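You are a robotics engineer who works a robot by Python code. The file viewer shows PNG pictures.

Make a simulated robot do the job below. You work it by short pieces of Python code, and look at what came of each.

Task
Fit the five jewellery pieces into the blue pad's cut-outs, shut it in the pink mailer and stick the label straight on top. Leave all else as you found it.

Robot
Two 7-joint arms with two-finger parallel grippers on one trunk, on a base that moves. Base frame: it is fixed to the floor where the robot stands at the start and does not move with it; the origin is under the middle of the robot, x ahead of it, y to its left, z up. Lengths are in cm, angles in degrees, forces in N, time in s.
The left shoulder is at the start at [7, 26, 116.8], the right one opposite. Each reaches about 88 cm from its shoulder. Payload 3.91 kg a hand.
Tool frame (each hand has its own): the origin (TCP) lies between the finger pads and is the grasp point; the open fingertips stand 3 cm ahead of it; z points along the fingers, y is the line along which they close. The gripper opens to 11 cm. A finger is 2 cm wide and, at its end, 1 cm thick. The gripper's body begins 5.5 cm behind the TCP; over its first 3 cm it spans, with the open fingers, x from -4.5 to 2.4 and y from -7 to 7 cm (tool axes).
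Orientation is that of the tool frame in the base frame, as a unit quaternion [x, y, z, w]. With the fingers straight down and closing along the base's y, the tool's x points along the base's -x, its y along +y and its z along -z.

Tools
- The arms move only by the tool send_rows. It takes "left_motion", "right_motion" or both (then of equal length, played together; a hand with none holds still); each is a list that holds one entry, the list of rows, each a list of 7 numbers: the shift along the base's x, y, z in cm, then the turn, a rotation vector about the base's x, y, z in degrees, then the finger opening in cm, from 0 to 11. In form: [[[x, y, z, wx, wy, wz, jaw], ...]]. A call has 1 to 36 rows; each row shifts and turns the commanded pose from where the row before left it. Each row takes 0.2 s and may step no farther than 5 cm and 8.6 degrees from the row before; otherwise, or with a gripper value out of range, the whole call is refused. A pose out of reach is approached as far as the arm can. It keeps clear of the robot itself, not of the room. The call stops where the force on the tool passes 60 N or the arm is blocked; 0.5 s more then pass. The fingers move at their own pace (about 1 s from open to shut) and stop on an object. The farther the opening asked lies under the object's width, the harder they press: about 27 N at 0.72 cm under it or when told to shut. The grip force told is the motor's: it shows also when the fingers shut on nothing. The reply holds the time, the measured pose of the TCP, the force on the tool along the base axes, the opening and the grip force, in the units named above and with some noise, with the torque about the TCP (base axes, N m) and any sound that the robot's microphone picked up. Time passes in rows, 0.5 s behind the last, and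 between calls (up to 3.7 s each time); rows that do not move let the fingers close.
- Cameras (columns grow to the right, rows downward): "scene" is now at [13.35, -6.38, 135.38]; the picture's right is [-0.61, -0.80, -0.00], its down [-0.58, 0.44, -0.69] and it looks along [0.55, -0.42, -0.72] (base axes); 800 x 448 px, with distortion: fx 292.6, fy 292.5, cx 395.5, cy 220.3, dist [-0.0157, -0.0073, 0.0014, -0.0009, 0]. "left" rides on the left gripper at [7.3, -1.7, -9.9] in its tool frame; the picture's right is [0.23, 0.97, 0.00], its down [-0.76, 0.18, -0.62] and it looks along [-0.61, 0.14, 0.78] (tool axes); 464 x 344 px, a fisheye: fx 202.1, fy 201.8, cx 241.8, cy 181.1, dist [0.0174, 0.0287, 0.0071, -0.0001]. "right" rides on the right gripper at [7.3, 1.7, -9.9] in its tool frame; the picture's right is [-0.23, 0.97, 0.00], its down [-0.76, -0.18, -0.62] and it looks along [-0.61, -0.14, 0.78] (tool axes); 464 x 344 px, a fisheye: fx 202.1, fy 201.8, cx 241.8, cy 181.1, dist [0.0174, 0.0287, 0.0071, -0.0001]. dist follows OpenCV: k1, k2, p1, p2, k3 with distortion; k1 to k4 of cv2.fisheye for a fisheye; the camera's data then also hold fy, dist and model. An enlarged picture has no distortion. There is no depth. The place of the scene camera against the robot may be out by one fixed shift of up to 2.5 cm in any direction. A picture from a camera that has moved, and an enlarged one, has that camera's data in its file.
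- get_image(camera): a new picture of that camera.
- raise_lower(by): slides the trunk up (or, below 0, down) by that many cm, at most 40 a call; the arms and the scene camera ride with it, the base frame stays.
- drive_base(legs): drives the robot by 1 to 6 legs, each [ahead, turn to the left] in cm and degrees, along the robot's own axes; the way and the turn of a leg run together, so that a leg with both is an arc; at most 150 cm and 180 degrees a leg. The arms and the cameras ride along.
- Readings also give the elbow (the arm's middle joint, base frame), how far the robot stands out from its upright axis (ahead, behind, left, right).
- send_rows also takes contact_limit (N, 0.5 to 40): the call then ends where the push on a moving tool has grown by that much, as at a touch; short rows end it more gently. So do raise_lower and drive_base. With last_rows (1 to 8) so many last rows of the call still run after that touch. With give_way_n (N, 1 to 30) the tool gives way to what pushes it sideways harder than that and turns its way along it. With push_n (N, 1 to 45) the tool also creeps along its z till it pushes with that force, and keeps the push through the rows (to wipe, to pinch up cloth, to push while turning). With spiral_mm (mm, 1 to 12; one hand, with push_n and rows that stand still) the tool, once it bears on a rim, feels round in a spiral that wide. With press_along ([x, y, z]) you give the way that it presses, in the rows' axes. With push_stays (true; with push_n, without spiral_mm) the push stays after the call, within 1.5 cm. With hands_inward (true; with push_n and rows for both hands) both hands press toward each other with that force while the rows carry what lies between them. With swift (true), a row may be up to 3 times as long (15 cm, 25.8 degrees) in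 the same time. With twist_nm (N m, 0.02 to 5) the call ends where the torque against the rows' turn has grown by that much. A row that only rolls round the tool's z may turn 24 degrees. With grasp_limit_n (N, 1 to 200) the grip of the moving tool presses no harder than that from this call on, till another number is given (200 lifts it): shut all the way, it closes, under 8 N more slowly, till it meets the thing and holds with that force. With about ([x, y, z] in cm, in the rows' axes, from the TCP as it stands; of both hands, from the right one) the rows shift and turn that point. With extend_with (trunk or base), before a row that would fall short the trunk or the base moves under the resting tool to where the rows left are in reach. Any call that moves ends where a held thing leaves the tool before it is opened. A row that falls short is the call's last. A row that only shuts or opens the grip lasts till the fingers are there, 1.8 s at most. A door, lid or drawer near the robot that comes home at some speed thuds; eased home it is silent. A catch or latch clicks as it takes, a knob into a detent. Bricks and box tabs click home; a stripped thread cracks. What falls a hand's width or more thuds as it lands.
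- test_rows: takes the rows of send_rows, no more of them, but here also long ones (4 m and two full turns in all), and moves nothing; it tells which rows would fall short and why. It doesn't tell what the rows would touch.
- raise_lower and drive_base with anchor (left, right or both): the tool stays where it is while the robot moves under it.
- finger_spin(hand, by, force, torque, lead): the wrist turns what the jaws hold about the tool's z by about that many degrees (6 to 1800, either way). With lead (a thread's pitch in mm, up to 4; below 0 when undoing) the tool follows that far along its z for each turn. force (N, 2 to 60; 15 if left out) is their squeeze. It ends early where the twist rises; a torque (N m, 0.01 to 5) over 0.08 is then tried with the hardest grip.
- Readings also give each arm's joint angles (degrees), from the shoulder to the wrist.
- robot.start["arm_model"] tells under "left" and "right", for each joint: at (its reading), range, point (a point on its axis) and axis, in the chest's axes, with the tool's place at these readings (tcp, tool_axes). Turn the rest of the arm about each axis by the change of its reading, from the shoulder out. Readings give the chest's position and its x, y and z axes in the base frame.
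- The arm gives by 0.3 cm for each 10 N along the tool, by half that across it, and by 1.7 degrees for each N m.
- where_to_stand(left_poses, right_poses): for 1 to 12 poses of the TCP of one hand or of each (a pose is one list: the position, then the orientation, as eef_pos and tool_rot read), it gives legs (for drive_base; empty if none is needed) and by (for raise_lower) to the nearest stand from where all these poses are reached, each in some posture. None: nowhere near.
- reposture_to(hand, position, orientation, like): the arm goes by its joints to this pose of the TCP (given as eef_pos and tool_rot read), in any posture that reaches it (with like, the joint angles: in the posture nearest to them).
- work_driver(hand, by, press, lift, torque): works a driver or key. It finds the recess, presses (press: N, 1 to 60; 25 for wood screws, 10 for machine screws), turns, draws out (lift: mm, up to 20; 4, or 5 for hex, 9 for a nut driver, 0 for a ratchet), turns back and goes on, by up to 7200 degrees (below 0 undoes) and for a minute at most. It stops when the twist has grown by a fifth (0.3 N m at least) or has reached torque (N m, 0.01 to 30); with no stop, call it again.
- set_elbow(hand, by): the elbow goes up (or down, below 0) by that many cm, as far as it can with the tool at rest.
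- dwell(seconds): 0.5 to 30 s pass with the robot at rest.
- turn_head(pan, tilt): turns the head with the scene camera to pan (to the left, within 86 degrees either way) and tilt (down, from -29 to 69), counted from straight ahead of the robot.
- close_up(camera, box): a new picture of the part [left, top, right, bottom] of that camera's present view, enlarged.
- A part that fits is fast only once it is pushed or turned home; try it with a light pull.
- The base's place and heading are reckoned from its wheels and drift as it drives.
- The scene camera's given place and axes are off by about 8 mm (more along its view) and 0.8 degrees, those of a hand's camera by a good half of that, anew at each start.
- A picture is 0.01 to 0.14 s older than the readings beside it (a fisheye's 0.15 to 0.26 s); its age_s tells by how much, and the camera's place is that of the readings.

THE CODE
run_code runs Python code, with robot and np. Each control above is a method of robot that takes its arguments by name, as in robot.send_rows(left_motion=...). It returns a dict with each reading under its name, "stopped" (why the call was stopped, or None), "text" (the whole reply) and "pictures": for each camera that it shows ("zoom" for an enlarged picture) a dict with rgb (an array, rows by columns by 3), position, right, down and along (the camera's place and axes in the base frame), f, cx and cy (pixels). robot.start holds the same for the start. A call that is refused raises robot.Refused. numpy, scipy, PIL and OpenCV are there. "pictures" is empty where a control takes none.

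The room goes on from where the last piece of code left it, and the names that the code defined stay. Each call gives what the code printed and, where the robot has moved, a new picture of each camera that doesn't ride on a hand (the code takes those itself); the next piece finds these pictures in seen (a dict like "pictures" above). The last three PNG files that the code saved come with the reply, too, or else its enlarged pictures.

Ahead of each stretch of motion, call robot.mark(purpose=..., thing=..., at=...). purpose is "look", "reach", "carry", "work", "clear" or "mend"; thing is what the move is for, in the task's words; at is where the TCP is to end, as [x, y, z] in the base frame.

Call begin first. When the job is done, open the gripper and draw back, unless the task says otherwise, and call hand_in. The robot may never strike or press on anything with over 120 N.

Request:
begin()

```text
The code runs in /workdir/runs/start0.
time: 0.0
left_eef_pos: [31.37, -3.28, 100.13]
left_tool_rot: [0.0, 1.0, 0.001, 0.0]
left_wrist_force: [0.1, 0.6, -0.5]
left_torque: [0.0, 0.01, 0.03]
left_gripper_width: 10.99
left_finger_force: 0.2
left_joint angles: [124.8, -8.3, -102.1, 123.3, -56.5, 19.6, -136.2]
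left_elbow: [37.56, 17.55, 137.38]
right_eef_pos: [41.62, -47.79, 102.1]
right_tool_rot: [0.0, 1.0, 0.0, 0.001]
right_wrist_force: [-0.2, 0.4, 0.1]
right_torque: [0.03, -0.02, 0.0]
right_gripper_width: 10.99
right_finger_force: 0.0
right_joint angles: [-26.1, 126.9, 18.1, 116.2, -63.2, 23.4, 136.3]
right_elbow: [20.01, -55.69, 136.76]
trunk travel left (down, up): [-67.8, 26.2]
robot x, y, heading: [-0.01, 0.44, -0.2]
stands out: [47.0, 28.4, 32.4, 64.1]
chest position: [0.02, -0.05, 116.79]
chest axes: [[1.0, 0.0, -0.0001], [0.0, 1.0, 0.0002], [0.0001, -0.0002, 1.0]]
head pan, tilt: [-37.3, 46.4]
at 0 s; pictures: scene
```

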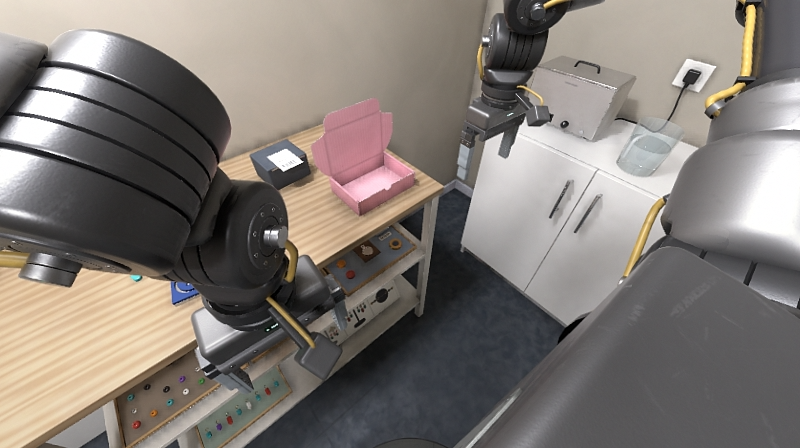

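```python
from PIL import Image
import cv2, json
print(robot.start.keys())
for k,v in robot.start.items():
    if k not in('pictures','text'): print(k, v)
def sv(p,name,scale=1):
    im=Image.fromarray(p['rgb'])
    if scale!=1: im=im.resize((int(im.width*scale),int(im.height*scale)),Image.LANCZOS)
    im.save(name)
l=robot.get_image(camera='left'); r=robot.get_image(camera='right')
print(l['text'])
print({k:v for k,v in l['pictures']['left'].items() if k!='rgb'})
sv(l['pictures']['left'],'l.png',2); sv(r['pictures']['right'],'r.png',2)
z=robot.close_up(camera='scene',box=[230,80,450,230])
print({k:v for k,v in z['pictures']['zoom'].items() if k!='rgb'}, z['pictures']['zoom']['rgb'].shape)
sv(z['pictures']['zoom'],'z.png')
```

```text
dict_keys(['stopped', 'text', 'time', 'left_eef_pos', 'left_tool_rot', 'left_wrist_force', 'left_torque', 'left_gripper_width', 'left_finger_force', 'left_joint angles', 'left_elbow', 'right_eef_pos', 'right_tool_rot', 'right_wrist_force', 'right_torque', 'right_gripper_width', 'right_finger_force', 'right_joint angles', 'right_elbow', 'trunk travel left (down, up)', 'robot x, y, heading', 'stands out', 'chest position', 'chest axes', 'head pan, tilt', 'pictures', 'arm_model'])
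stopped None
time 0.0
left_eef_pos [31.37, -3.28, 100.13]
left_tool_rot [0.0, 1.0, 0.001, 0.0]
left_wrist_force [0.1, 0.6, -0.5]
left_torque [0.0, 0.01, 0.03]
left_gripper_width 10.99
left_finger_force 0.2
left_joint angles [124.8, -8.3, -102.1, 123.3, -56.5, 19.6, -136.2]
left_elbow [37.56, 17.55, 137.38]
right_eef_pos [41.62, -47.79, 102.1]
right_tool_rot [0.0, 1.0, 0.0, 0.001]
right_wrist_force [-0.2, 0.4, 0.1]
right_torque [0.03, -0.02, 0.0]
right_gripper_width 10.99
right_finger_force 0.0
right_joint angles [-26.1, 126.9, 18.1, 116.2, -63.2, 23.4, 136.3]
right_elbow [20.01, -55.69, 136.76]
trunk travel left (down, up) [-67.8, 26.2]
robot x, y, heading [-0.01, 0.44, -0.2]
stands out [47.0, 28.4, 32.4, 64.1]
chest position [0.02, -0.05, 116.79]
chest axes [[1.0, 0.0, -0.0001], [0.0, 1.0, 0.0002], [0.0001, -0.0002, 1.0]]
head pan, tilt [-37.3, 46.4]
arm_model {'left': {'at': [124.82, -8.28, -102.07, 123.29, -56.48, 19.56, -136.25], 'range': [[-66.0, 170.0], [-23.0, 147.0], [-147.0, 147.0], [2.0, 144.0], [-84.0, 84.0], [-115.0, 115.0], [-172.0, 172.0]], 'point': [[6.98, 18.81, 0.0], [6.98, 26.04, 0.0], [16.21, 24.41, 6.42], [37.73, 17.6, 20.61], [29.57, -1.36, 9.56], [31.45, -3.15, 2.25], [31.44, -3.15, -3.25]], 'axis': [[0.0, -1.0, 0.0002], [-0.5711, 0.0002, 0.8209], [-0.8123, 0.1439, -0.5652], [0.5832, 0.2068, -0.7856], [-0.6811, 0.6515, -0.3341], [0.6912, 0.7227, 0.0003], [0.0002, -0.0007, 1.0]], 'slides': [False, False, False, False, False, False, False], 'tcp': [31.44, -3.14, -16.75], 'tool_axes': [[-1.0, -0.0005, 0.0002], [-0.0005, 1.0, 0.0007], [-0.0002, 0.0007, -1.0]]}, 'right': {'at': [-26.07, 126.9, 18.08, 116.25, -63.23, 23.39, 136.27], 'range': [[-66.0, 170.0], [-23.0, 147.0], [-147.0, 147.0], [2.0, 144.0], [-84.0, 84.0], [-115.0, 115.0], [-172.0, 172.0]], 'point':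 [[6.98, -18.75, 0.01], [6.98, -25.99, 0.01], [9.98, -35.06, 6.14], [19.95, -55.66, 19.83], [39.34, -45.55, 11.47], [41.57, -47.68, 4.36], [41.57, -47.68, -1.14]], 'axis': [[0.0, -1.0, 0.0002], [-0.8983, 0.0001, 0.4393], [0.2638, -0.7995, 0.5396], [0.0551, 0.571, 0.8191], [0.6625, -0.6347, 0.3979], [0.6918, 0.7221, 0.0], [0.0007, -0.0006, -1.0]], 'slides': [False, False, False, False, False, False, False], 'tcp': [41.58, -47.69, -14.64], 'tool_axes': [[-1.0, 0.0007, -0.0007], [0.0007, 1.0, -0.0006], [0.0007, -0.0006, -1.0]]}}
taken
{'position': array([ 24.25,  -4.79, 109.96]), 'right': array([-2.282e-01,  9.736e-01,  7.000e-04]), 'down': array([0.7611, 0.1779, 0.6237]), 'along': array([ 0.6071,  0.1429, -0.7816]), 'f': 202.1, 'cx': 241.8, 'cy': 181.1, 'fy': 201.8, 'dist': array([ 0.0174,  0.0287,  0.0071, -0.0001]), 'model': 'fisheye', 'age_s': 0.224}
{'position': array([ 13.35,  -6.38, 135.38]), 'right': array([-6.053e-01, -7.960e-01, -1.000e-04]), 'down': array([-0.5762,  0.4383, -0.6898]), 'along': array([ 0.5492, -0.4175, -0.724 ]), 'f': 862.9, 'cx': 565.5, 'cy': 419.3, 'age_s': 0.035} (448, 800, 3)
at 0 s; pictures: l.png, r.png, z.png
```

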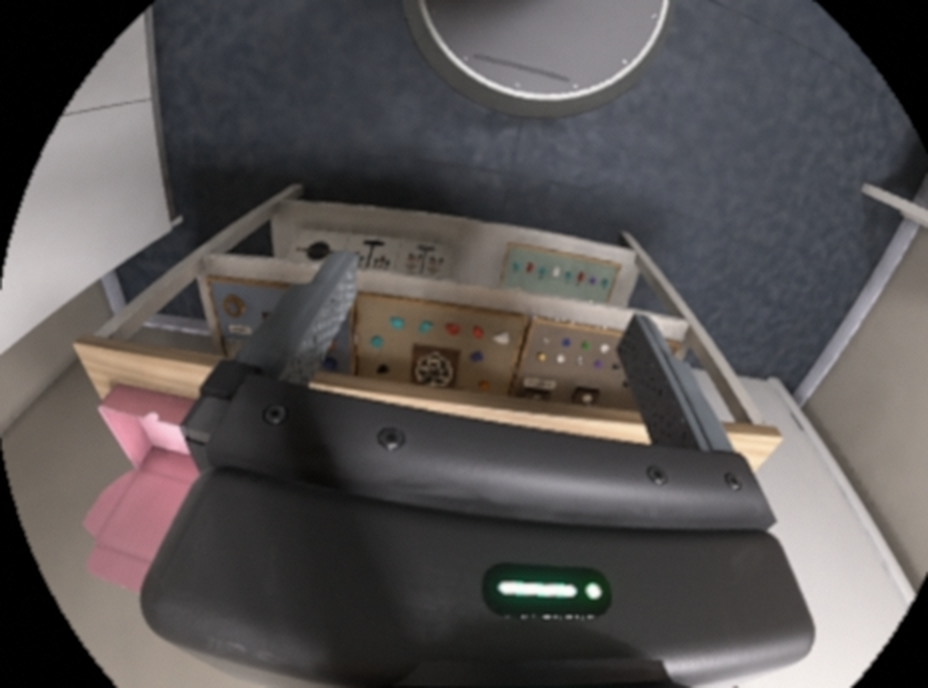

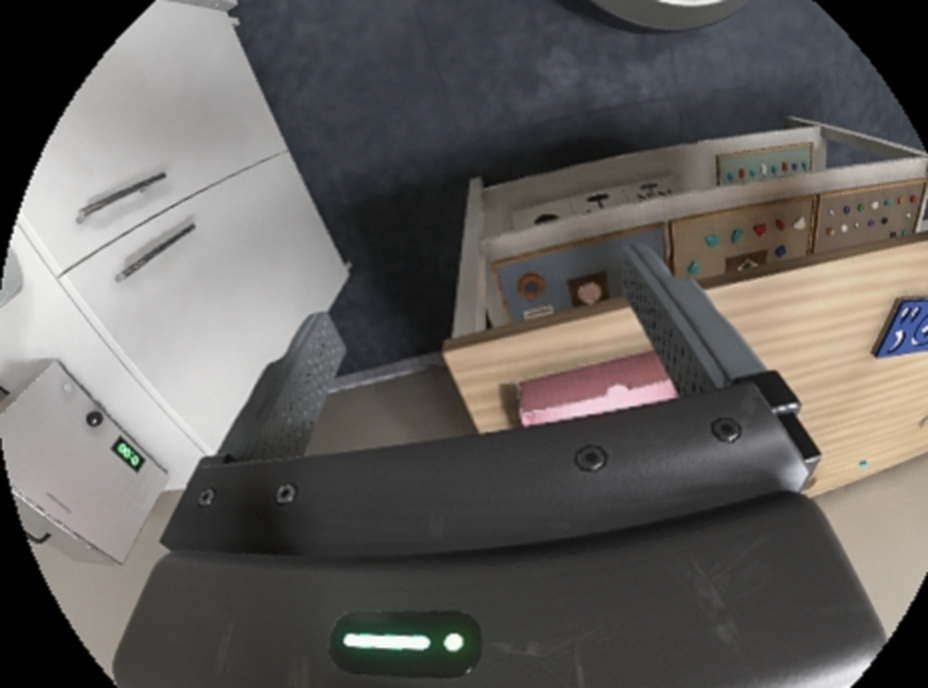

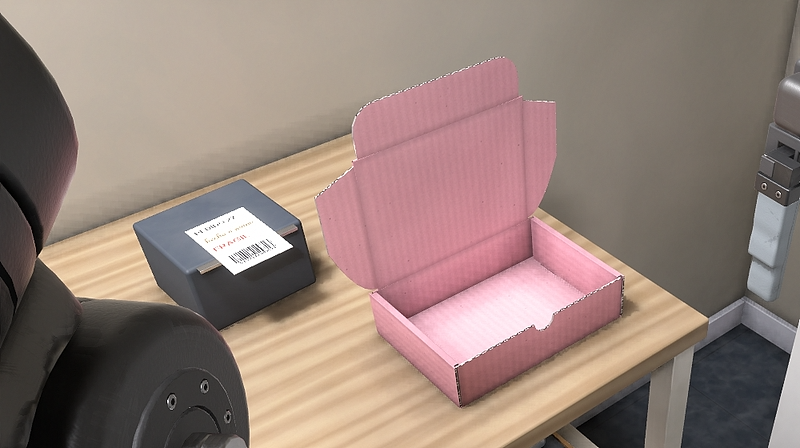

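```python
from scipy.spatial.transform import Rotation as Rot
np.set_printoptions(precision=2,suppress=True,linewidth=160)
def Kof(p): return np.array([[p['f'],0,p['cx']],[0,p.get('fy',p['f']),p['cy']],[0,0,1.]])
def Rof(p): return np.array([p['right'],p['down'],p['along']]).T
def ray(p,u,v):
    K=Kof(p); pt=np.array([[[u,v]]],float)
    if p.get('model')=='fisheye':
        x,y=(u-K[0,2])/K[0,0],(v-K[1,2])/K[1,1]; td=np.hypot(x,y); t=td; k=p['dist']
        for _ in range(20):
            f=t*(1+k[0]*t**2+k[1]*t**4+k[2]*t**6+k[3]*t**8)-td
            t-=f/(1+3*k[0]*t**2+5*k[1]*t**4+7*k[2]*t**6+9*k[3]*t**8)
        d=np.array([x/max(td,1e-9)*np.sin(t),y/max(td,1e-9)*np.sin(t),np.cos(t)])
    elif 'dist' in p and p['dist'] is not None:
        x,y=cv2.undistortPoints(pt,K,np.array(p['dist'],float))[0,0]; d=np.array([x,y,1])
    else: d=np.array([(u-K[0,2])/K[0,0],(v-K[1,2])/K[1,1],1])
    d=Rof(p)@d
    return np.array(p['position'],float), d/np.linalg.norm(d)
def proj(p,P):
    P=np.atleast_2d(np.array(P,float)); c=(P-np.array(p['position']))@Rof(p); K=Kof(p)
    if p.get('model')=='fisheye':
        rr=np.hypot(c[:,0],c[:,1]); t=np.arctan2(rr,c[:,2]); k=p['dist']
        td=t*(1+k[0]*t**2+k[1]*t**4+k[2]*t**6+k[3]*t**8)
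        x=c[:,0]/np.maximum(rr,1e-9)*td; y=c[:,1]/np.maximum(rr,1e-9)*td
    else:
        x=c[:,0]/c[:,2]; y=c[:,1]/c[:,2]
        if 'dist' in p and p['dist'] is not None:
            k1,k2,p1,p2,k3=p['dist']; r2=x*x+y*y; g=1+k1*r2+k2*r2**2+k3*r2**3
            x,y=x*g+2*p1*x*y+p2*(r2+2*x*x), y*g+p1*(r2+2*y*y)+2*p2*x*y
    return np.stack([K[0,0]*x+K[0,2],K[1,1]*y+K[1,2]],1)
def onz(p,u,v,z):
    o,d=ray(p,u,v); return o+d*(z-o[2])/d[2]
def tri(*obs):
    A=np.zeros((3,3));b=np.zeros(3);rs=[]
    for p,u,v in obs:
        o,d=ray(p,u,v); M=np.eye(3)-np.outer(d,d); A+=M;b+=M@o; rs.append((o,M))
    X=np.linalg.solve(A,b); return X,np.array([np.linalg.norm(M@(X-o)) for o,M in rs])
L0=l['pictures']['left'];R0=r['pictures']['right'];Z0=z['pictures']['zoom'];S0=robot.start['pictures']['scene']
print(tri((Z0,708,318),(R0,444/2,351/2),(L0,76/2,344/2)))
print(tri((Z0,623,276),(R0,523/2,424/2),(L0,100/2,407/2)))
print(tri((Z0,622,316),(R0,517/2,382/2),(L0,115/2,386/2)))
```

```text
(array([ 58.79, -56.57,  78.19]), array([2.43, 0.87, 1.72]))
(array([ 64.38, -49.6 ,  83.87]), array([2.25, 0.9 , 1.75]))
(array([ 63.53, -49.46,  79.53]), array([1.98, 0.6 , 1.52]))
at 0 s; pictures: none, as the robot has not moved
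```

```python
def cu(cam,box,name=None):
    z=robot.close_up(camera=cam,box=list(map(int,box))); p=z['pictures']['zoom']
    if name: sv(p,name)
    return p
ZL0=cu('scene',[170,260,400,400],'a.png')
ZR0=cu('scene',[420,90,580,190],'b.png')
ZP0=cu('scene',[240,130,340,195],'c.png')
for nm,p,pos in (('L',ZL0,[31.37,-3.28,100.13]),('R',ZR0,[41.62,-47.79,102.1])):
    pos=np.array(pos)
    print(nm,proj(p,[pos+[0,5.5,-3],pos+[0,-5.5,-3]]),p['rgb'].shape)
```

```text
L [[274.44 407.52]
 [538.66 230.05]] (448, 800, 3)
R [[194.39 422.88]
 [358.02 333.94]] (448, 800, 3)
at 0 s; pictures: a.png, b.png, c.png
```

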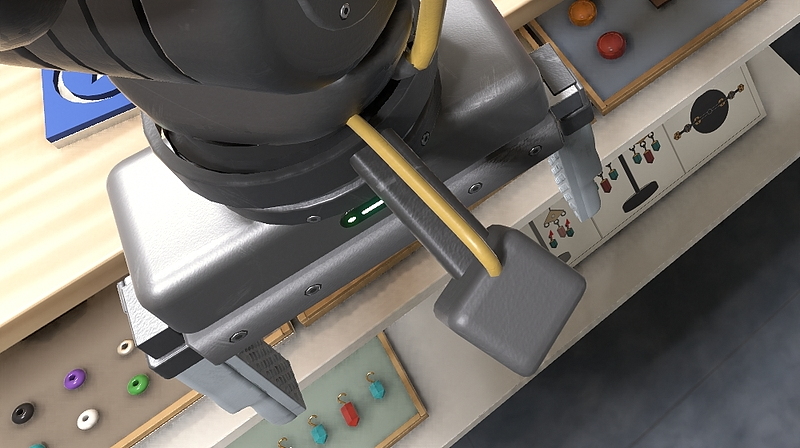

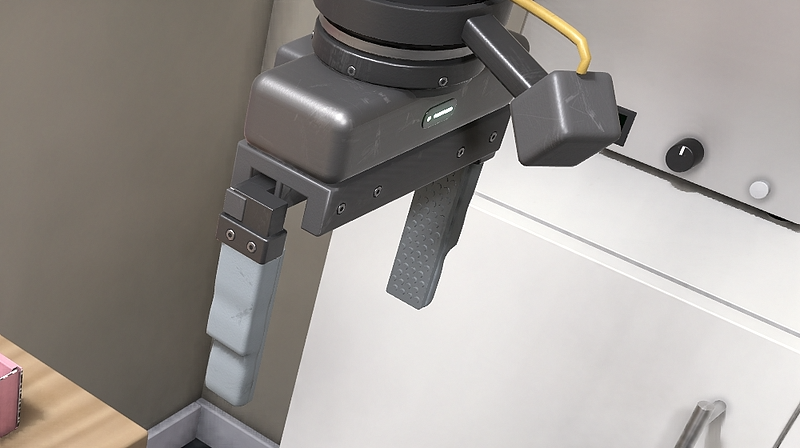

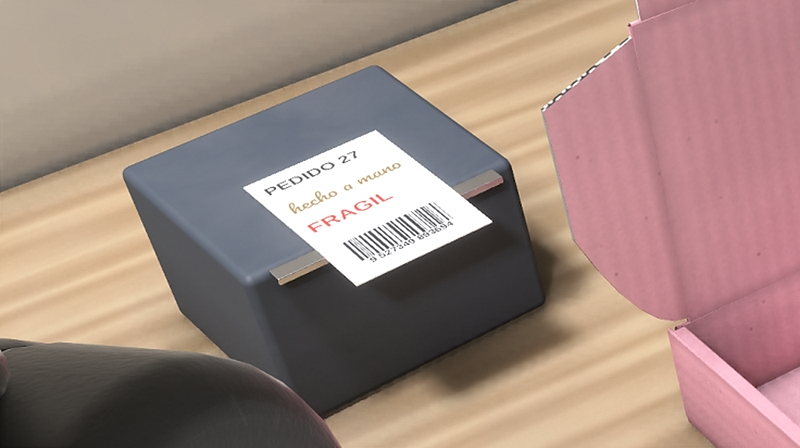

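```python
from scipy.optimize import least_squares
obs=[(ZL0,[31.37,2.22,97.13],(299,386)),(ZL0,[31.37,-8.78,97.13],(570,208)),(ZR0,[41.62,-42.29,99.1],(235,392)),(ZR0,[41.62,-53.29,99.1],(403,300))]
def sh(p,d):
    q=dict(p); q['position']=np.array(p['position'])+d; return q
f=lambda d: np.concatenate([proj(sh(p,d),P)[0]-uv for p,P,uv in obs])
s=least_squares(f,np.zeros(3)); print(s.x,f(s.x)); DS=s.x
Z=sh(Z0,DS)
print(tri((Z,708,318),(R0,444/2,351/2),(L0,76/2,344/2)))
print(tri((Z,623,276),(R0,523/2,424/2),(L0,100/2,407/2)))
print(tri((Z,622,316),(R0,517/2,382/2),(L0,115/2,386/2)))
for zt in (76,78):
  print('pad',onz(sh(ZL0,DS),47,141,zt+1.5),onz(R0,876/2,357/2,zt+1.5),onz(R0,900/2,300/2,zt+1.5),'teal',onz(sh(S0,DS),137,278,zt),onz(R0,863/2,463/2,zt))
```

```text
[ 0.8   1.35 -1.77] [ 2.01  2.66  0.15  0.    0.76 -3.58 -3.62  0.39]
(array([ 59.32, -56.32,  77.27]), array([1.03, 0.4 , 0.8 ]))
(array([ 64.92, -49.24,  83.05]), array([1.06, 0.81, 0.8 ]))
(array([ 64.07, -49.11,  78.65]), array([0.73, 0.15, 0.69]))
pad [65.69 14.6  77.5 ] [73.78  5.24 77.5 ] [63.71  5.34 77.5 ] teal [79.52 20.66 76.  ] [109.14  22.12  76.  ]
pad [63.85 13.9  79.5 ] [71.5   2.26 79.5 ] [62.02  2.37 79.5 ] teal [77.25 19.77 78.  ] [104.98  18.33  78.  ]
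at 0 s; pictures: none, as the robot has not moved
```

```python
from scipy.spatial.transform import Slerp
ST={'last':robot.start}
LOG=[]
def upd(r):
    if 'left_eef_pos' in r: ST['last']=r
    return r
def pose(h):
    r=ST['last']; return np.array(r[h+'_eef_pos'],float),Rot.from_quat(r[h+'_tool_rot'])
JAW={'left':11.0,'right':11.0}
DOWN=Rot.from_quat([0,1,0,0])
def Rz(a): return Rot.from_euler('z',a,degrees=True)
def Ry(a): return Rot.from_euler('y',a,degrees=True)
def Rx(a): return Rot.from_euler('x',a,degrees=True)
def plan(h,wps,v=4.0,w=7.5,n=None,start=None,ease=True,rnd=True):
    """wps: list of (pos,rot,jaw); returns rows along a rounded path"""
    p,R=pose(h) if start is None else start
    P=[p];Rs=[R];J=[JAW[h]]
    for a,b,c in wps:
        P.append(P[-1] if a is None else np.array(a,float)); Rs.append(Rs[-1] if b is None else b); J.append(J[-1] if c is None else c)
    cost=[max(np.linalg.norm(P[i+1]-P[i])/v,np.degrees((Rs[i+1]*Rs[i].inv()).magnitude())/w,1e-3) for i in range(len(wps))]
    T=np.concatenate([[0],np.cumsum(cost)]); tot=T[-1]
    N=n or max(1,int(np.ceil(tot+(1.0 if ease and tot>1 else 0))))
    wt=np.ones(N)
    if ease and N>2: wt[0]=0.55;wt[-1]=0.45
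    ts=np.clip(np.concatenate([[0],np.cumsum(wt)])/wt.sum()*tot,0,tot)
    P=np.array(P); pp=np.stack([np.interp(ts,T,P[:,k]) for k in range(3)],1)
    rr=Slerp(T,Rot.concatenate(Rs))(ts); jj=np.interp(ts,T,J)
    return [list(map(float,[*(pp[i+1]-pp[i]),*np.degrees((rr[i+1]*rr[i].inv()).as_rotvec()),jj[i+1]])) for i in range(N)]
def brief(r,hs=('left','right')):
    print('t',r.get('time'),'stopped:',r.get('stopped'))
    for h in hs:
        print(' ',h,r[h+'_eef_pos'],r[h+'_tool_rot'],'F',r[h+'_wrist_force'],'T',r[h+'_torque'],'jaw',r[h+'_gripper_width'],r[h+'_finger_force'],'q',r[h+'_joint angles'],'elb',r[h+'_elbow'])
    for ln in r['text'].split('\n'):
        k=ln.split(':')[0]
        if k not in robot.start or 'sound' in k: print('  >',ln)
def send(h,rows,**kw):
    r=upd(robot.send_rows(**{h+'_motion':[rows]},**kw)); JAW[h]=rows[-1][6]; brief(r,(h,)); return r
def move(h,wps,v=4.0,w=7.5,n=None,**kw):
    return send(h,plan(h,wps,v,w,n),**kw)
def test(h,wps,**kw):
    t=robot.test_rows(**{h+'_motion':[plan(h,wps,**kw)]}); print(t['text']); return t
test('left',[([36,40,102],DOWN,None)])
robot.mark(purpose='look',thing='blue pad and jewellery pieces',at=[36,40,102])
move('left',[([36,40,102],DOWN,None)])
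r=upd(robot.turn_head(pan=8,tilt=42)); brief(r)
```

```text
left hand would fall short: row 7, 8, 10, 11, 12 (row 7: joint 3, 4 at its end (1 is at the shoulder); short by 4.0 cm and 0.0 degrees; another posture of the arm reaches the last pose; with extend_with the robot looks for a place from which the rows are in reach)
t 2.9 stopped: None
  left [33.99, 20.69, 100.97] [-0.003, 1.0, 0.007, -0.014] F [-0.2, -0.7, -0.1] T [0.02, -0.01, 0.0] jaw 10.99 0.0 q [147.7, 14.1, -146.9, 143.8, -28.7, 14.1, -162.9] elb [29.12, 33.71, 146.93]
  > left hand out of reach, approached as far as the arm can: row 7 (row 7: joint 3, 4 at its end (1 is at the shoulder); short by 2.0 cm and 2.0 degrees)
  > left joints allow a turn about the tool's z of: [10.0, -330.0]
t 4.4 stopped: None
  left [34.0, 20.74, 100.96] [-0.003, 1.0, 0.007, -0.014] F [-1.2, 0.6, 0.1] T [0.0, -0.01, 0.02] jaw 10.99 0.0 q [147.7, 14.1, -146.9, 143.8, -28.7, 14.1, -162.9] elb [29.12, 33.71, 146.93]
  right [41.61, -47.77, 102.11] [0.0, 1.0, 0.0, 0.001] F [0.0, -0.4, 0.3] T [-0.01, -0.03, -0.01] jaw 10.99 0.2 q [-26.0, 126.9, 18.1, 116.3, -63.2, 23.4, 136.3] elb [20.01, -55.69, 136.76]
at 4 s; pictures: scene
```

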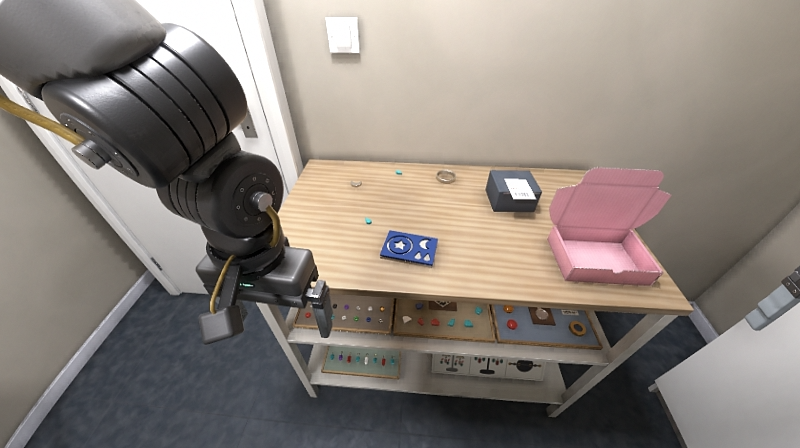

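```python
S1=seen['scene']; print({k:v for k,v in S1.items() if k!='rgb'})
Z1a=cu('scene',[290,150,510,275],'a.png')
Z1b=cu('scene',[365,222,455,272],'b.png')
Z1c=cu('scene',[470,160,700,295],'c.png')
```

```text
{'position': array([ 15.91,   1.5 , 136.2 ]), 'right': array([ 0.14, -0.99, -0.  ]), 'down': array([-0.66, -0.09, -0.74]), 'along': array([ 0.74,  0.1 , -0.67]), 'f': 292.6, 'cx': 395.5, 'cy': 220.3, 'fy': 292.5, 'dist': array([-0.02, -0.01,  0.  , -0.  ,  0.  ]), 'model': 'radial', 'age_s': 0.035}
at 4 s; pictures: a.png, b.png, c.png
```

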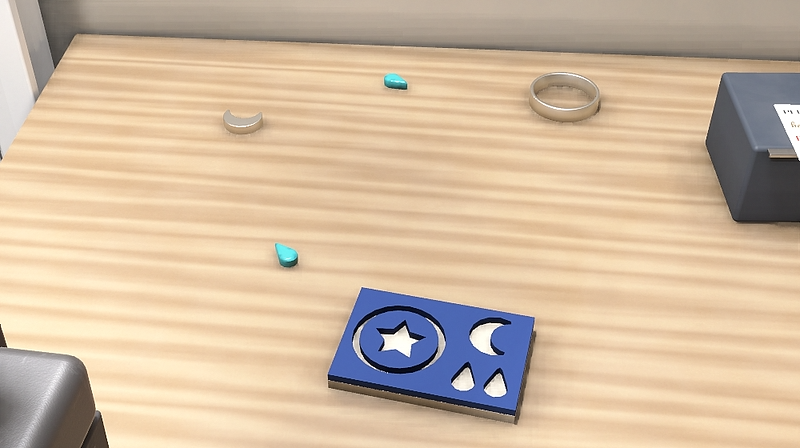

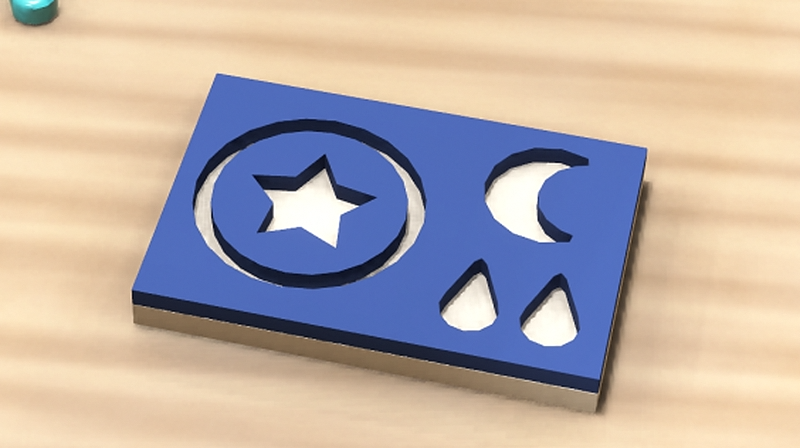

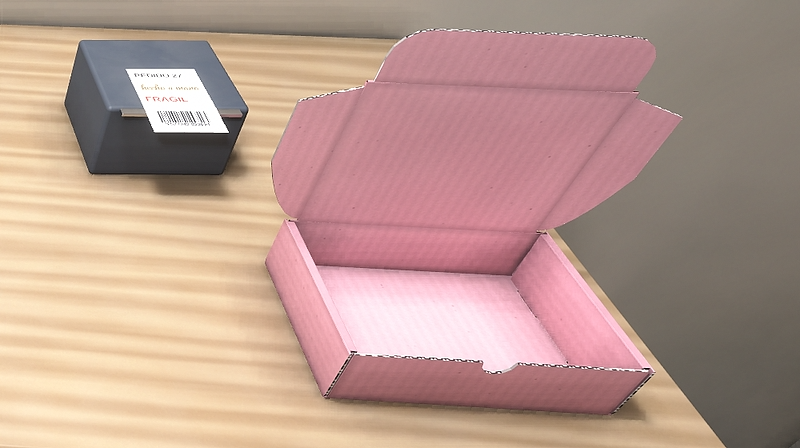

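```python
a=cu('scene',[240,200,420,305],'a.png')
b=cu('scene',[420,200,600,315],'b.png')
L1=robot.get_image(camera='left')['pictures']['left']; sv(L1,'l.png',2)
```

```text
at 4 s; pictures: a.png, b.png, l.png
```

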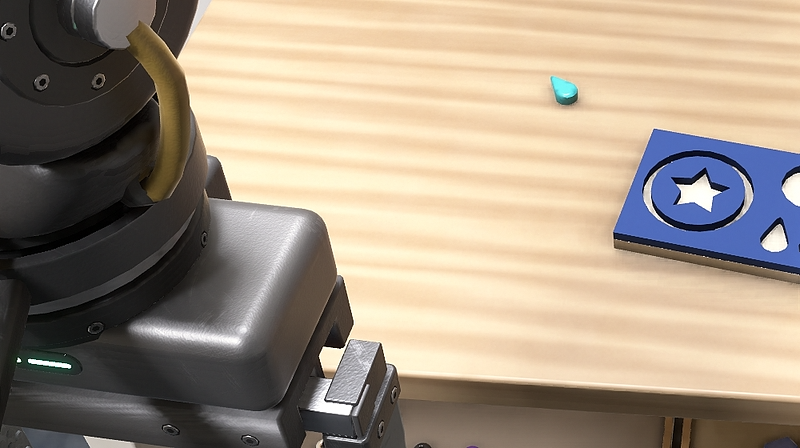

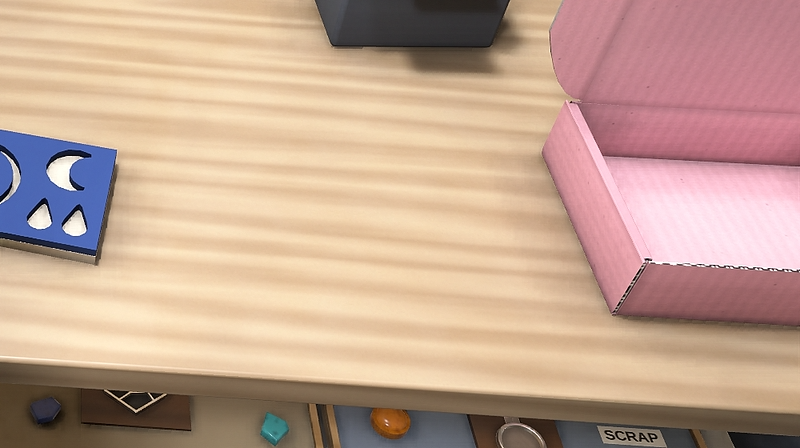

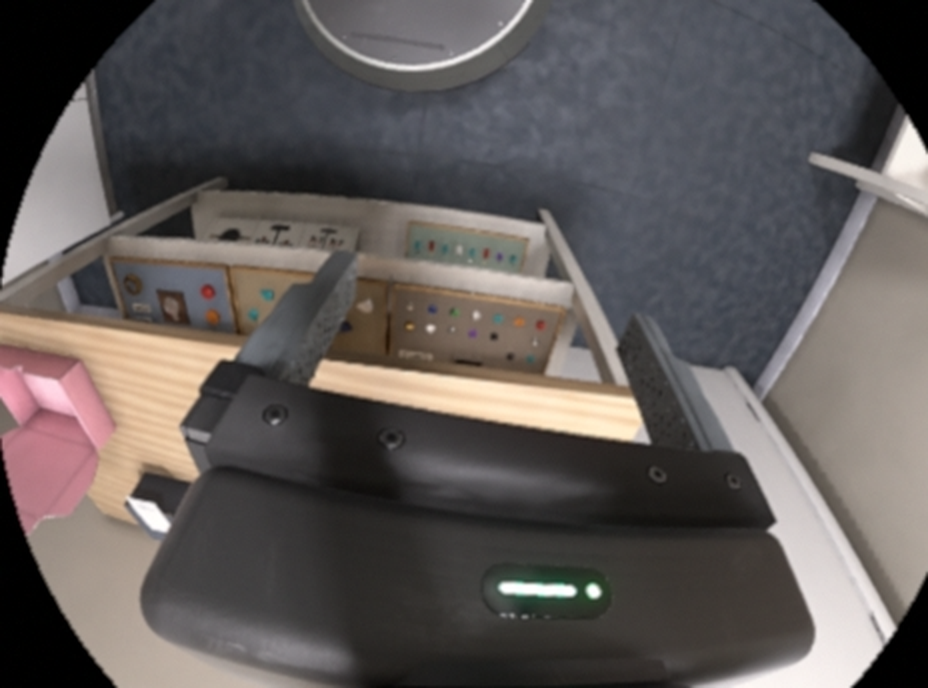

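```python
def ortho(p,x0,x1,y0,y1,z,res=0.1):
    xs=np.arange(x1,x0,-res); ys=np.arange(y1,y0,-res)
    X,Y=np.meshgrid(xs,ys,indexing='ij')
    uv=proj(p,np.stack([X.ravel(),Y.ravel(),np.full(X.size,z)],1)).astype(np.float32)
    return cv2.remap(p['rgb'],uv[:,0].reshape(X.shape),uv[:,1].reshape(X.shape),cv2.INTER_CUBIC)
def grid(im,x0,x1,y0,y1,res,step=10,col=(255,0,0)):
    im=im.copy(); ov=im.copy()
    for x in np.arange(np.ceil(x0/step)*step,x1,step):
        r_=int(round((x1-x)/res)); cv2.line(ov,(0,r_),(im.shape[1],r_),col,1)
    for y in np.arange(np.ceil(y0/step)*step,y1,step):
        c=int(round((y1-y)/res)); cv2.line(ov,(c,0),(c,im.shape[0]),col,1)
    im=cv2.addWeighted(im,.7,ov,.3,0)
    for x in np.arange(np.ceil(x0/step)*step,x1,step): cv2.putText(im,'%g'%x,(2,int((x1-x)/res)-2),0,0.4,col,1)
    for y in np.arange(np.ceil(y0/step)*step,y1,step): cv2.putText(im,'%g'%y,(int((y1-y)/res)+2,12),0,0.4,col,1)
    return im
def og(p,x0,x1,y0,y1,z,res=0.1,step=10): return grid(ortho(p,x0,x1,y0,y1,z,res),x0,x1,y0,y1,res,step)
Image.fromarray(og(sh(S1,DS),50,125,-65,60,77,0.125)).save('a.png')
Image.fromarray(og(sh(S0,DS),50,125,-65,60,77,0.125)).save('b.png')
Image.fromarray(og(R0,50,125,-65,60,77,0.125)).save('c.png')
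```

```text
at 4 s; pictures: a.png, b.png, c.png
```

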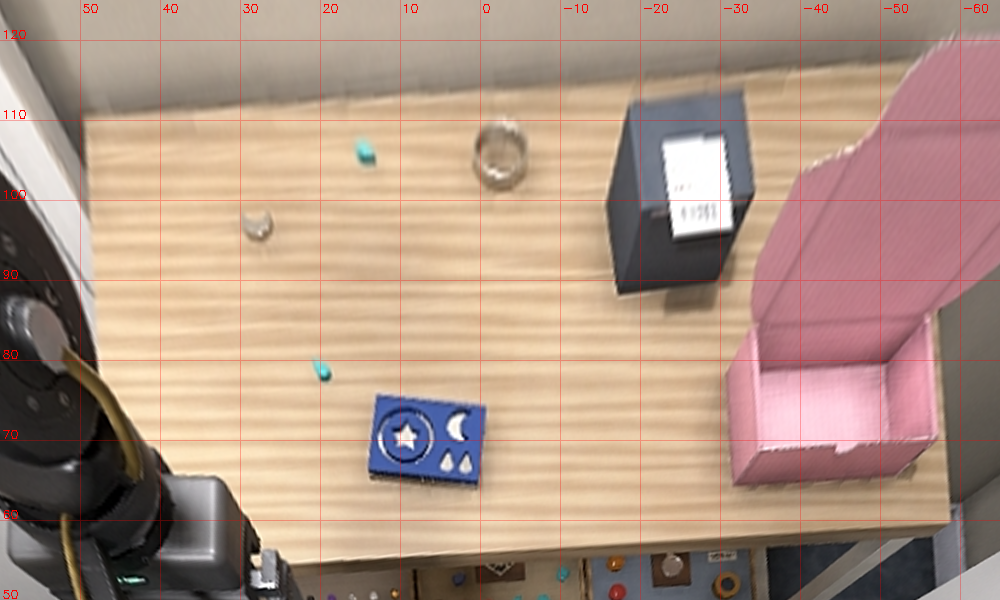

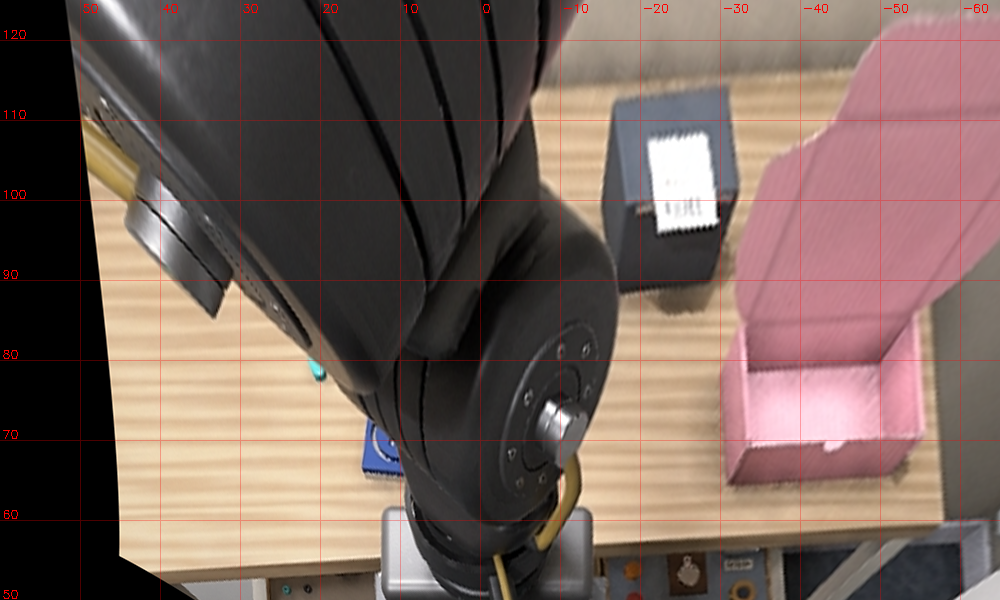

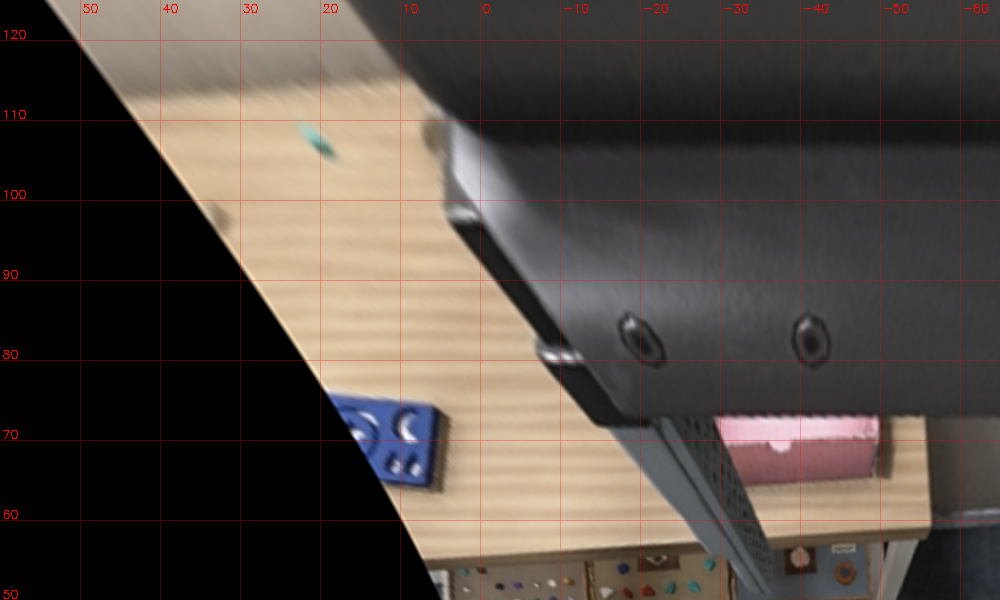

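```python
a=cu('scene',[285,285,610,400],'a.png')
Z1d=cu('scene',[420,150,570,215],'b.png')
Z1e=cu('scene',[290,150,440,230],'c.png')
for zz in (0,10,20,30): print(onz(L1,215,45,zz),onz(L1,150,0,zz),onz(L1,275,0,zz))
print(tri((sh(Z0,DS),708,318),(R0,444/2,351/2),(L0,76/2,344/2),(sh(S1,DS),692,309)))
print(tri((sh(Z1b,DS),647,148),(R0,877/2,357/2)))
print(tri((sh(Z1b,DS),601,378),(R0,902/2,300/2)))
print(tri((sh(Z1a,DS),395,80),(R0,863/2,463/2)))
```

```text
[27.62  7.58  0.  ] [  8.86 -29.67   0.  ] [-1.94 30.84  0.  ]
[27.57  8.61 10.  ] [ 10.5  -25.28  10.  ] [ 0.68 29.77 10.  ]
[27.52  9.64 20.  ] [ 12.14 -20.89  20.  ] [ 3.29 28.71 20.  ]
[27.47 10.68 30.  ] [ 13.79 -16.5   30.  ] [ 5.9  27.64 30.  ]
(array([ 58.93, -56.24,  77.87]), array([0.67, 0.49, 1.24, 0.92]))
(array([69.36, -0.51, 81.61]), array([0.15, 0.15]))
(array([60.92,  0.38, 81.28]), array([0.26, 0.26]))
(array([99.77, 13.46, 80.7 ]), array([0.18, 0.18]))
at 4 s; pictures: a.png, b.png, c.png
```

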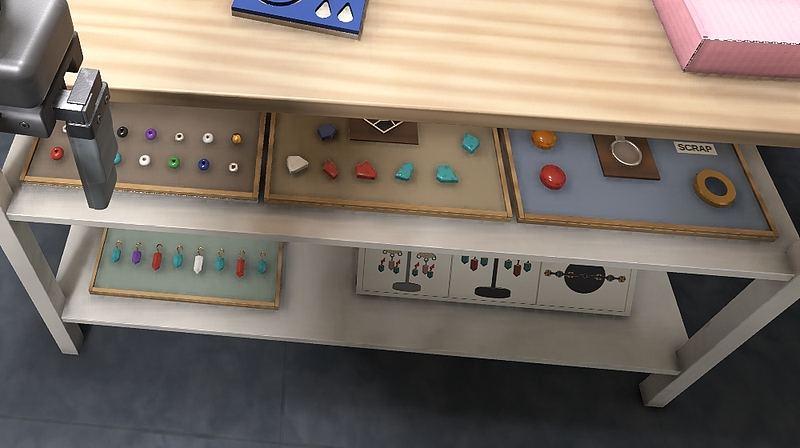

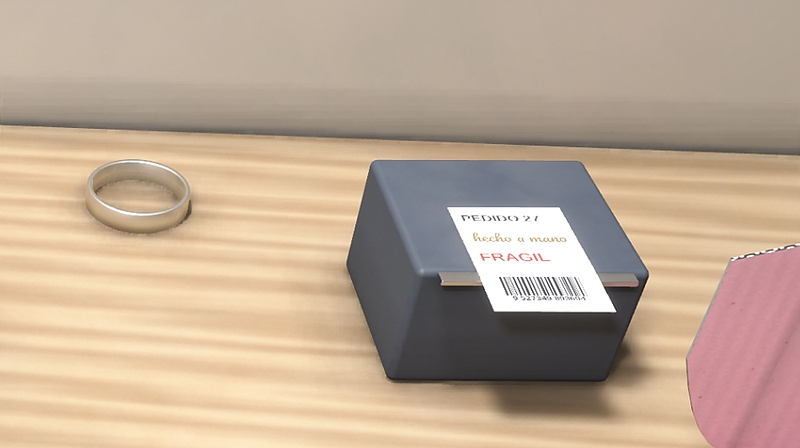

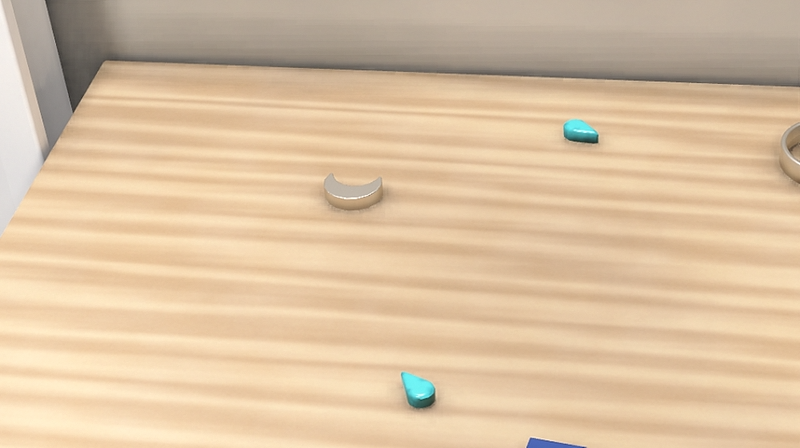

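```python
AM=robot.start['arm_model']
def fk(h,q,full=False):
    m=AM[h]; R=np.eye(3); t=np.zeros(3); pts=[]
    for i in range(7):
        a=np.array(m['axis'][i]); a=a/np.linalg.norm(a); p=np.array(m['point'][i])
        pts.append(R@p+t)
        Ri=Rot.from_rotvec(a*np.radians(q[i]-m['at'][i])).as_matrix()
        t=t+R@(p-Ri@p); R=R@Ri
    out=(R@np.array(m['tcp'])+t, R@np.array(m['tool_axes']).T)
    return out+(np.array(pts),) if full else out
r=ST['last']; print(fk('left',r['left_joint angles']), r['chest position'])
def ik(h,P,R,stand,q0,wq=0.002,margin=3):
    x,y,hd,zc=stand; C=Rz(hd).as_matrix()
    Pc=C.T@(np.array(P)-[x,y,zc]); Rc=C.T@R.as_matrix()
    rg=np.array(AM[h]['range']); lo=rg[:,0]+margin; hi=rg[:,1]-margin; q0=np.clip(np.array(q0,float),lo+.01,hi-.01)
    def f(q):
        p,Rm=fk(h,q); return np.concatenate([p-Pc,np.degrees(Rot.from_matrix(Rm@Rc.T).as_rotvec())*0.3,(q-q0)*wq])
    s=least_squares(f,q0,bounds=(lo,hi),max_nfev=60); e=f(s.x)
    pts=fk(h,s.x,True)[2]@C.T+[x,y,zc]
    return s.x,np.linalg.norm(e[:6]),pts[3]
for zz in (10,20): print('shelf',onz(L1,200,99,zz),onz(L1,272,105,0),onz(L1,110,90,0))
for zt in (79.5,):
    A=sh(Z1a,DS)
    PT={'moon':onz(A,243,122,zt+.5),'drop2':onz(A,395,81,zt+.5),'bangle':onz(A,564,97,zt+.7),'drop1':onz(A,287,256,zt+.5),'pad':onz(A,435,350,zt+1.5)}
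    print(PT, onz(sh(S1,DS),450,300,zt), onz(sh(S1,DS),450,165,zt))
for stand in [(21,0,0,116.8),(21,0,0,108),(21,0,-20,116.8),(21,0,-30,116.8)]:
    print(stand)
    for k,P in list(PT.items())+[('star?',[100,-20,80])]:
        q,e,el=ik('left',[P[0],P[1],83],DOWN,stand,[60,30,-50,80,-30,40,-60]); print('  ',k,q,round(e,2),el)
```

```text
(array([ 33.95,  20.74, -15.86]), array([[-1.  , -0.01, -0.03],
       [-0.01,  1.  ,  0.01],
       [ 0.03,  0.01, -1.  ]])) [0.02, -0.04, 116.79]
shelf [55.23  6.27 10.  ] [52.62 44.8   0.  ] [ 59.58 -50.87   0.  ]
shelf [52.43  7.53 20.  ] [52.62 44.8   0.  ] [ 59.58 -50.87   0.  ]
{'moon': array([92.37, 26.32, 80.  ]), 'drop2': array([101.01,  13.58,  80.  ]), 'bangle': array([100.19,  -2.4 ,  80.2 ]), 'drop1': array([75.2 , 18.63, 80.  ]), 'pad': array([66.02,  6.17, 81.  ])} [53.38 -3.87 79.5 ] [109.13  -3.78  79.5 ]
(21, 0, 0, 116.8)
   moon [  74.6    13.86 -144.      5.     25.81   83.8  -169.  ] 11.34 [ 63.16  33.34 104.51]
   drop2 [  94.49    0.52 -144.     44.71  -25.5    29.17 -169.  ] 12.26 [ 65.92  24.56 117.27]
   bangle [  91.78  -13.06 -144.     35.95  -25.26   31.29 -169.  ] 11.22 [ 64.49  15.72 115.44]
   drop1 [ 110.35    7.4  -144.    102.53  -41.3     4.75 -169.  ] 4.5 [ 64.25  29.11 127.59]
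   pad [ 103.      2.45 -125.81  106.58  -52.85    3.15 -169.  ] 0.0 [ 65.33  25.15 123.57]
   star? [  88.7   -20.   -144.     31.67  -13.59   28.7  -169.  ] 15.05 [ 62.85  11.39 113.51]
(21, 0, 0, 108)
   moon [  83.77   11.73 -144.      5.     81.    112.   -108.07] 8.44 [ 64.91  31.95 101.45]
   drop2 [  83.82    0.86 -144.      5.      5.63   74.58 -169.  ] 12.03 [ 65.36  24.79 101.44]
   bangle [ 100.24  -12.71 -144.     38.58  -25.92   38.24 -169.  ] 10.26 [ 64.36  15.94 112.03]
   drop1 [ 122.29    8.81 -144.    106.84  -39.79   13.83 -169.  ] 4.03 [ 61.16  30.04 126.01]
   pad [ 105.54    8.25 -108.6   110.15  -69.53    8.96 -169.  ] 0.0 [ 64.73  28.57 117.2 ]
   star? [  96.69  -20.   -144.     33.11  -13.66   35.35 -169.  ] 14.0 [ 62.97  11.39 109.59]
(21, 0, -20, 116.8)
   moon [  73.07   33.22 -144.      5.     81.    112.   -111.12] 7.37 [ 71.71  29.69 104.9 ]
   drop2 [  74.24   23.75 -144.      5.     16.02   79.73 -169.  ] 10.1 [ 72.46  23.43 104.78]
   bangle [  97.74    9.65 -144.     54.32  -34.75   25.63 -169.  ] 7.94 [ 73.36  13.5  119.39]
   drop1 [ 111.48   37.39 -144.    120.28  -52.51   -7.61 -169.  ] 3.35 [ 71.95  32.09 125.88]
   pad [  85.83   33.06 -101.29  125.92  -81.    -10.75 -157.64] 0.0 [ 73.89  27.72 113.77]
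   star? [  90.08   -6.66 -144.     31.41  -30.03   34.   -169.  ] 8.74 [ 69.47   3.47 114.35]
(21, 0, -30, 116.8)
   moon [  68.73   45.35 -144.      5.     81.    108.34 -114.49] 6.92 [ 74.61  28.72 104.35]
   drop2 [  71.87   35.44 -144.      5.     21.07   85.27 -169.  ] 9.42 [ 75.86  22.02 104.5 ]
   bangle [  75.12   19.92 -144.      5.      1.71   78.74 -169.  ] 9.83 [ 75.4   11.57 105.08]
   drop1 [ 113.15   54.87 -144.    128.04  -60.45  -13.19 -169.  ] 3.12 [ 74.39  33.77 123.64]
   pad [  85.4    45.23 -102.86  135.98  -81.    -13.81 -149.96] 0.0 [ 77.24  26.16 113.8 ]
   star? [  93.04    4.95 -144.     39.8   -34.3    33.07 -169.  ] 6.69 [ 73.65   1.35 116.31]
at 4 s; pictures: none, as the robot has not moved
```

```python
def YAW(a): return Rz(a)*Rz(180)*DOWN   # a = heading of tool x (camera side); fingers down
for stand in [(21,0,0,116.8),(21,0,0,108),(21,0,-20,116.8),(21,0,-30,116.8),(21,0,-30,110)]:
    print(stand)
    for k,P in list(PT.items())+[('star?',[100,-20,80])]:
        q,e,el=ik('left',[P[0],P[1],83],YAW(0),stand,[90,30,-90,60,-50,-20,0]); print('  ',k,q,round(e,2),el)
print(robot.where_to_stand(left_poses=[[P[0],P[1],83,*YAW(30).as_quat()] for P in PT.values()])['text'])
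```

```text
(21, 0, 0, 116.8)
   moon [  88.08    1.27 -144.     22.86  -57.97   46.59  -52.75] 0.43 [ 65.75  25.06 113.04]
   drop2 [  85.82   -7.89 -144.     17.36  -42.7    41.03  -36.21] 5.96 [ 64.93  19.04 111.59]
   bangle [  84.99  -19.15 -144.     16.49  -38.17   37.65  -22.93] 8.16 [ 62.78  11.9  111.24]
   drop1 [  88.77   23.45 -103.25   90.67  -76.29   -1.28  -22.8 ] 0.0 [ 63.87  38.33 115.33]
   pad [  88.25    8.92 -102.92  103.77  -77.59   -4.78    4.52] 0.0 [ 65.79  28.93 114.96]
   star? [  86.26  -20.   -130.7    29.41  -27.56   20.7   -15.18] 14.6 [ 62.53  10.89 112.52]
(21, 0, 0, 108)
   moon [  97.38    1.72 -144.     27.2   -65.82   50.12  -56.5 ] 0.23 [ 65.87  25.36 110.38]
   drop2 [  94.4    -7.86 -144.     20.42  -48.69   46.21  -37.94] 5.47 [ 65.3   19.06 108.37]
   bangle [  93.65  -19.33 -144.     19.07  -42.22   44.24  -22.47] 7.49 [ 63.17  11.8  107.74]
   drop1 [  98.9    24.22 -101.97   95.34  -81.      7.31  -19.15] 0.0 [ 63.4   38.81 112.9 ]
   pad [ 98.63   9.77 -98.62 108.97 -80.5    5.74   9.04] 0.0 [ 65.43  29.45 113.22]
   star? [  95.43  -20.   -134.64   32.26  -25.72   29.61   -6.69] 13.81 [ 62.84  11.03 109.14]
(21, 0, -20, 116.8)
   moon [  89.53   46.16 -107.43   62.96  -73.93    7.67  -52.06] 0.0 [ 71.73  36.12 115.64]
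   drop2 [  87.5    13.15 -144.     21.27  -57.     47.09  -44.83] 0.79 [ 73.68  15.81 112.67]
   bangle [  87.16    0.18 -144.     20.18  -51.78   44.88  -28.77] 2.56 [ 71.29   7.6  112.43]
   drop1 [  89.     53.58 -104.56  113.92  -76.15   -6.71  -10.4 ] 0.0 [ 69.63  40.52 115.59]
   pad [  90.42   32.05 -108.27  126.09  -75.05  -10.21   22.64] 0.0 [ 74.09  27.11 116.08]
   star? [  85.3   -11.49 -144.     16.55  -39.73   39.32  -11.26] 7.26 [ 67.48   0.87 111.3 ]
(21, 0, -30, 116.8)
   moon [  88.27   64.62 -103.56   75.01  -75.19    3.14  -49.11] 0.0 [ 72.89  38.1  115.5 ]
   drop2 [  91.18   34.46 -125.61   39.55  -66.78   26.88  -49.59] 0.0 [ 78.01  19.48 115.67]
   bangle [  88.12   11.26 -144.     23.1   -58.71   47.14  -33.13] 0.11 [ 75.23   5.23 113.07]
   drop1 [  87.39   69.6  -103.54  122.54  -76.92   -9.3    -8.01] 0.0 [ 71.1   40.89 115.34]
   pad [  91.37   43.91 -111.91  135.86  -74.37  -14.15   29.81] 0.0 [ 77.5   25.36 116.35]
   star? [  86.36   -1.65 -144.     18.29  -46.48   43.06  -14.35] 4.43 [ 71.12  -2.23 111.9 ]
(21, 0, -30, 110)
   moon [ 102.58   65.15 -111.7    78.39  -81.      7.19  -47.19] 0.0 [ 72.49  38.6  112.91]
   drop2 [  97.31   35.72 -120.32   40.12  -77.24   23.59  -54.51] 0.01 [ 77.93  20.21 112.56]
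   bangle [  96.8    12.98 -144.     30.53  -63.51   47.46  -33.96] 0.02 [ 75.75   6.23 111.93]
   drop1 [ 106.79   69.92 -112.83  127.51  -81.      0.28   -3.53] 0.0 [ 70.64  41.32 113.37]
   pad [ 115.21   39.25 -129.69  141.    -60.6    -4.56   33.73] 0.02 [ 75.99  23.84 121.33]
   star? [  93.11   -1.55 -144.     20.92  -52.14   46.43  -16.66] 4.08 [ 71.43  -2.33 109.55]
legs: [[22.5, 0.0], [0.0, -60.0]]
by: 10.0
at 4 s; pictures: scene
```

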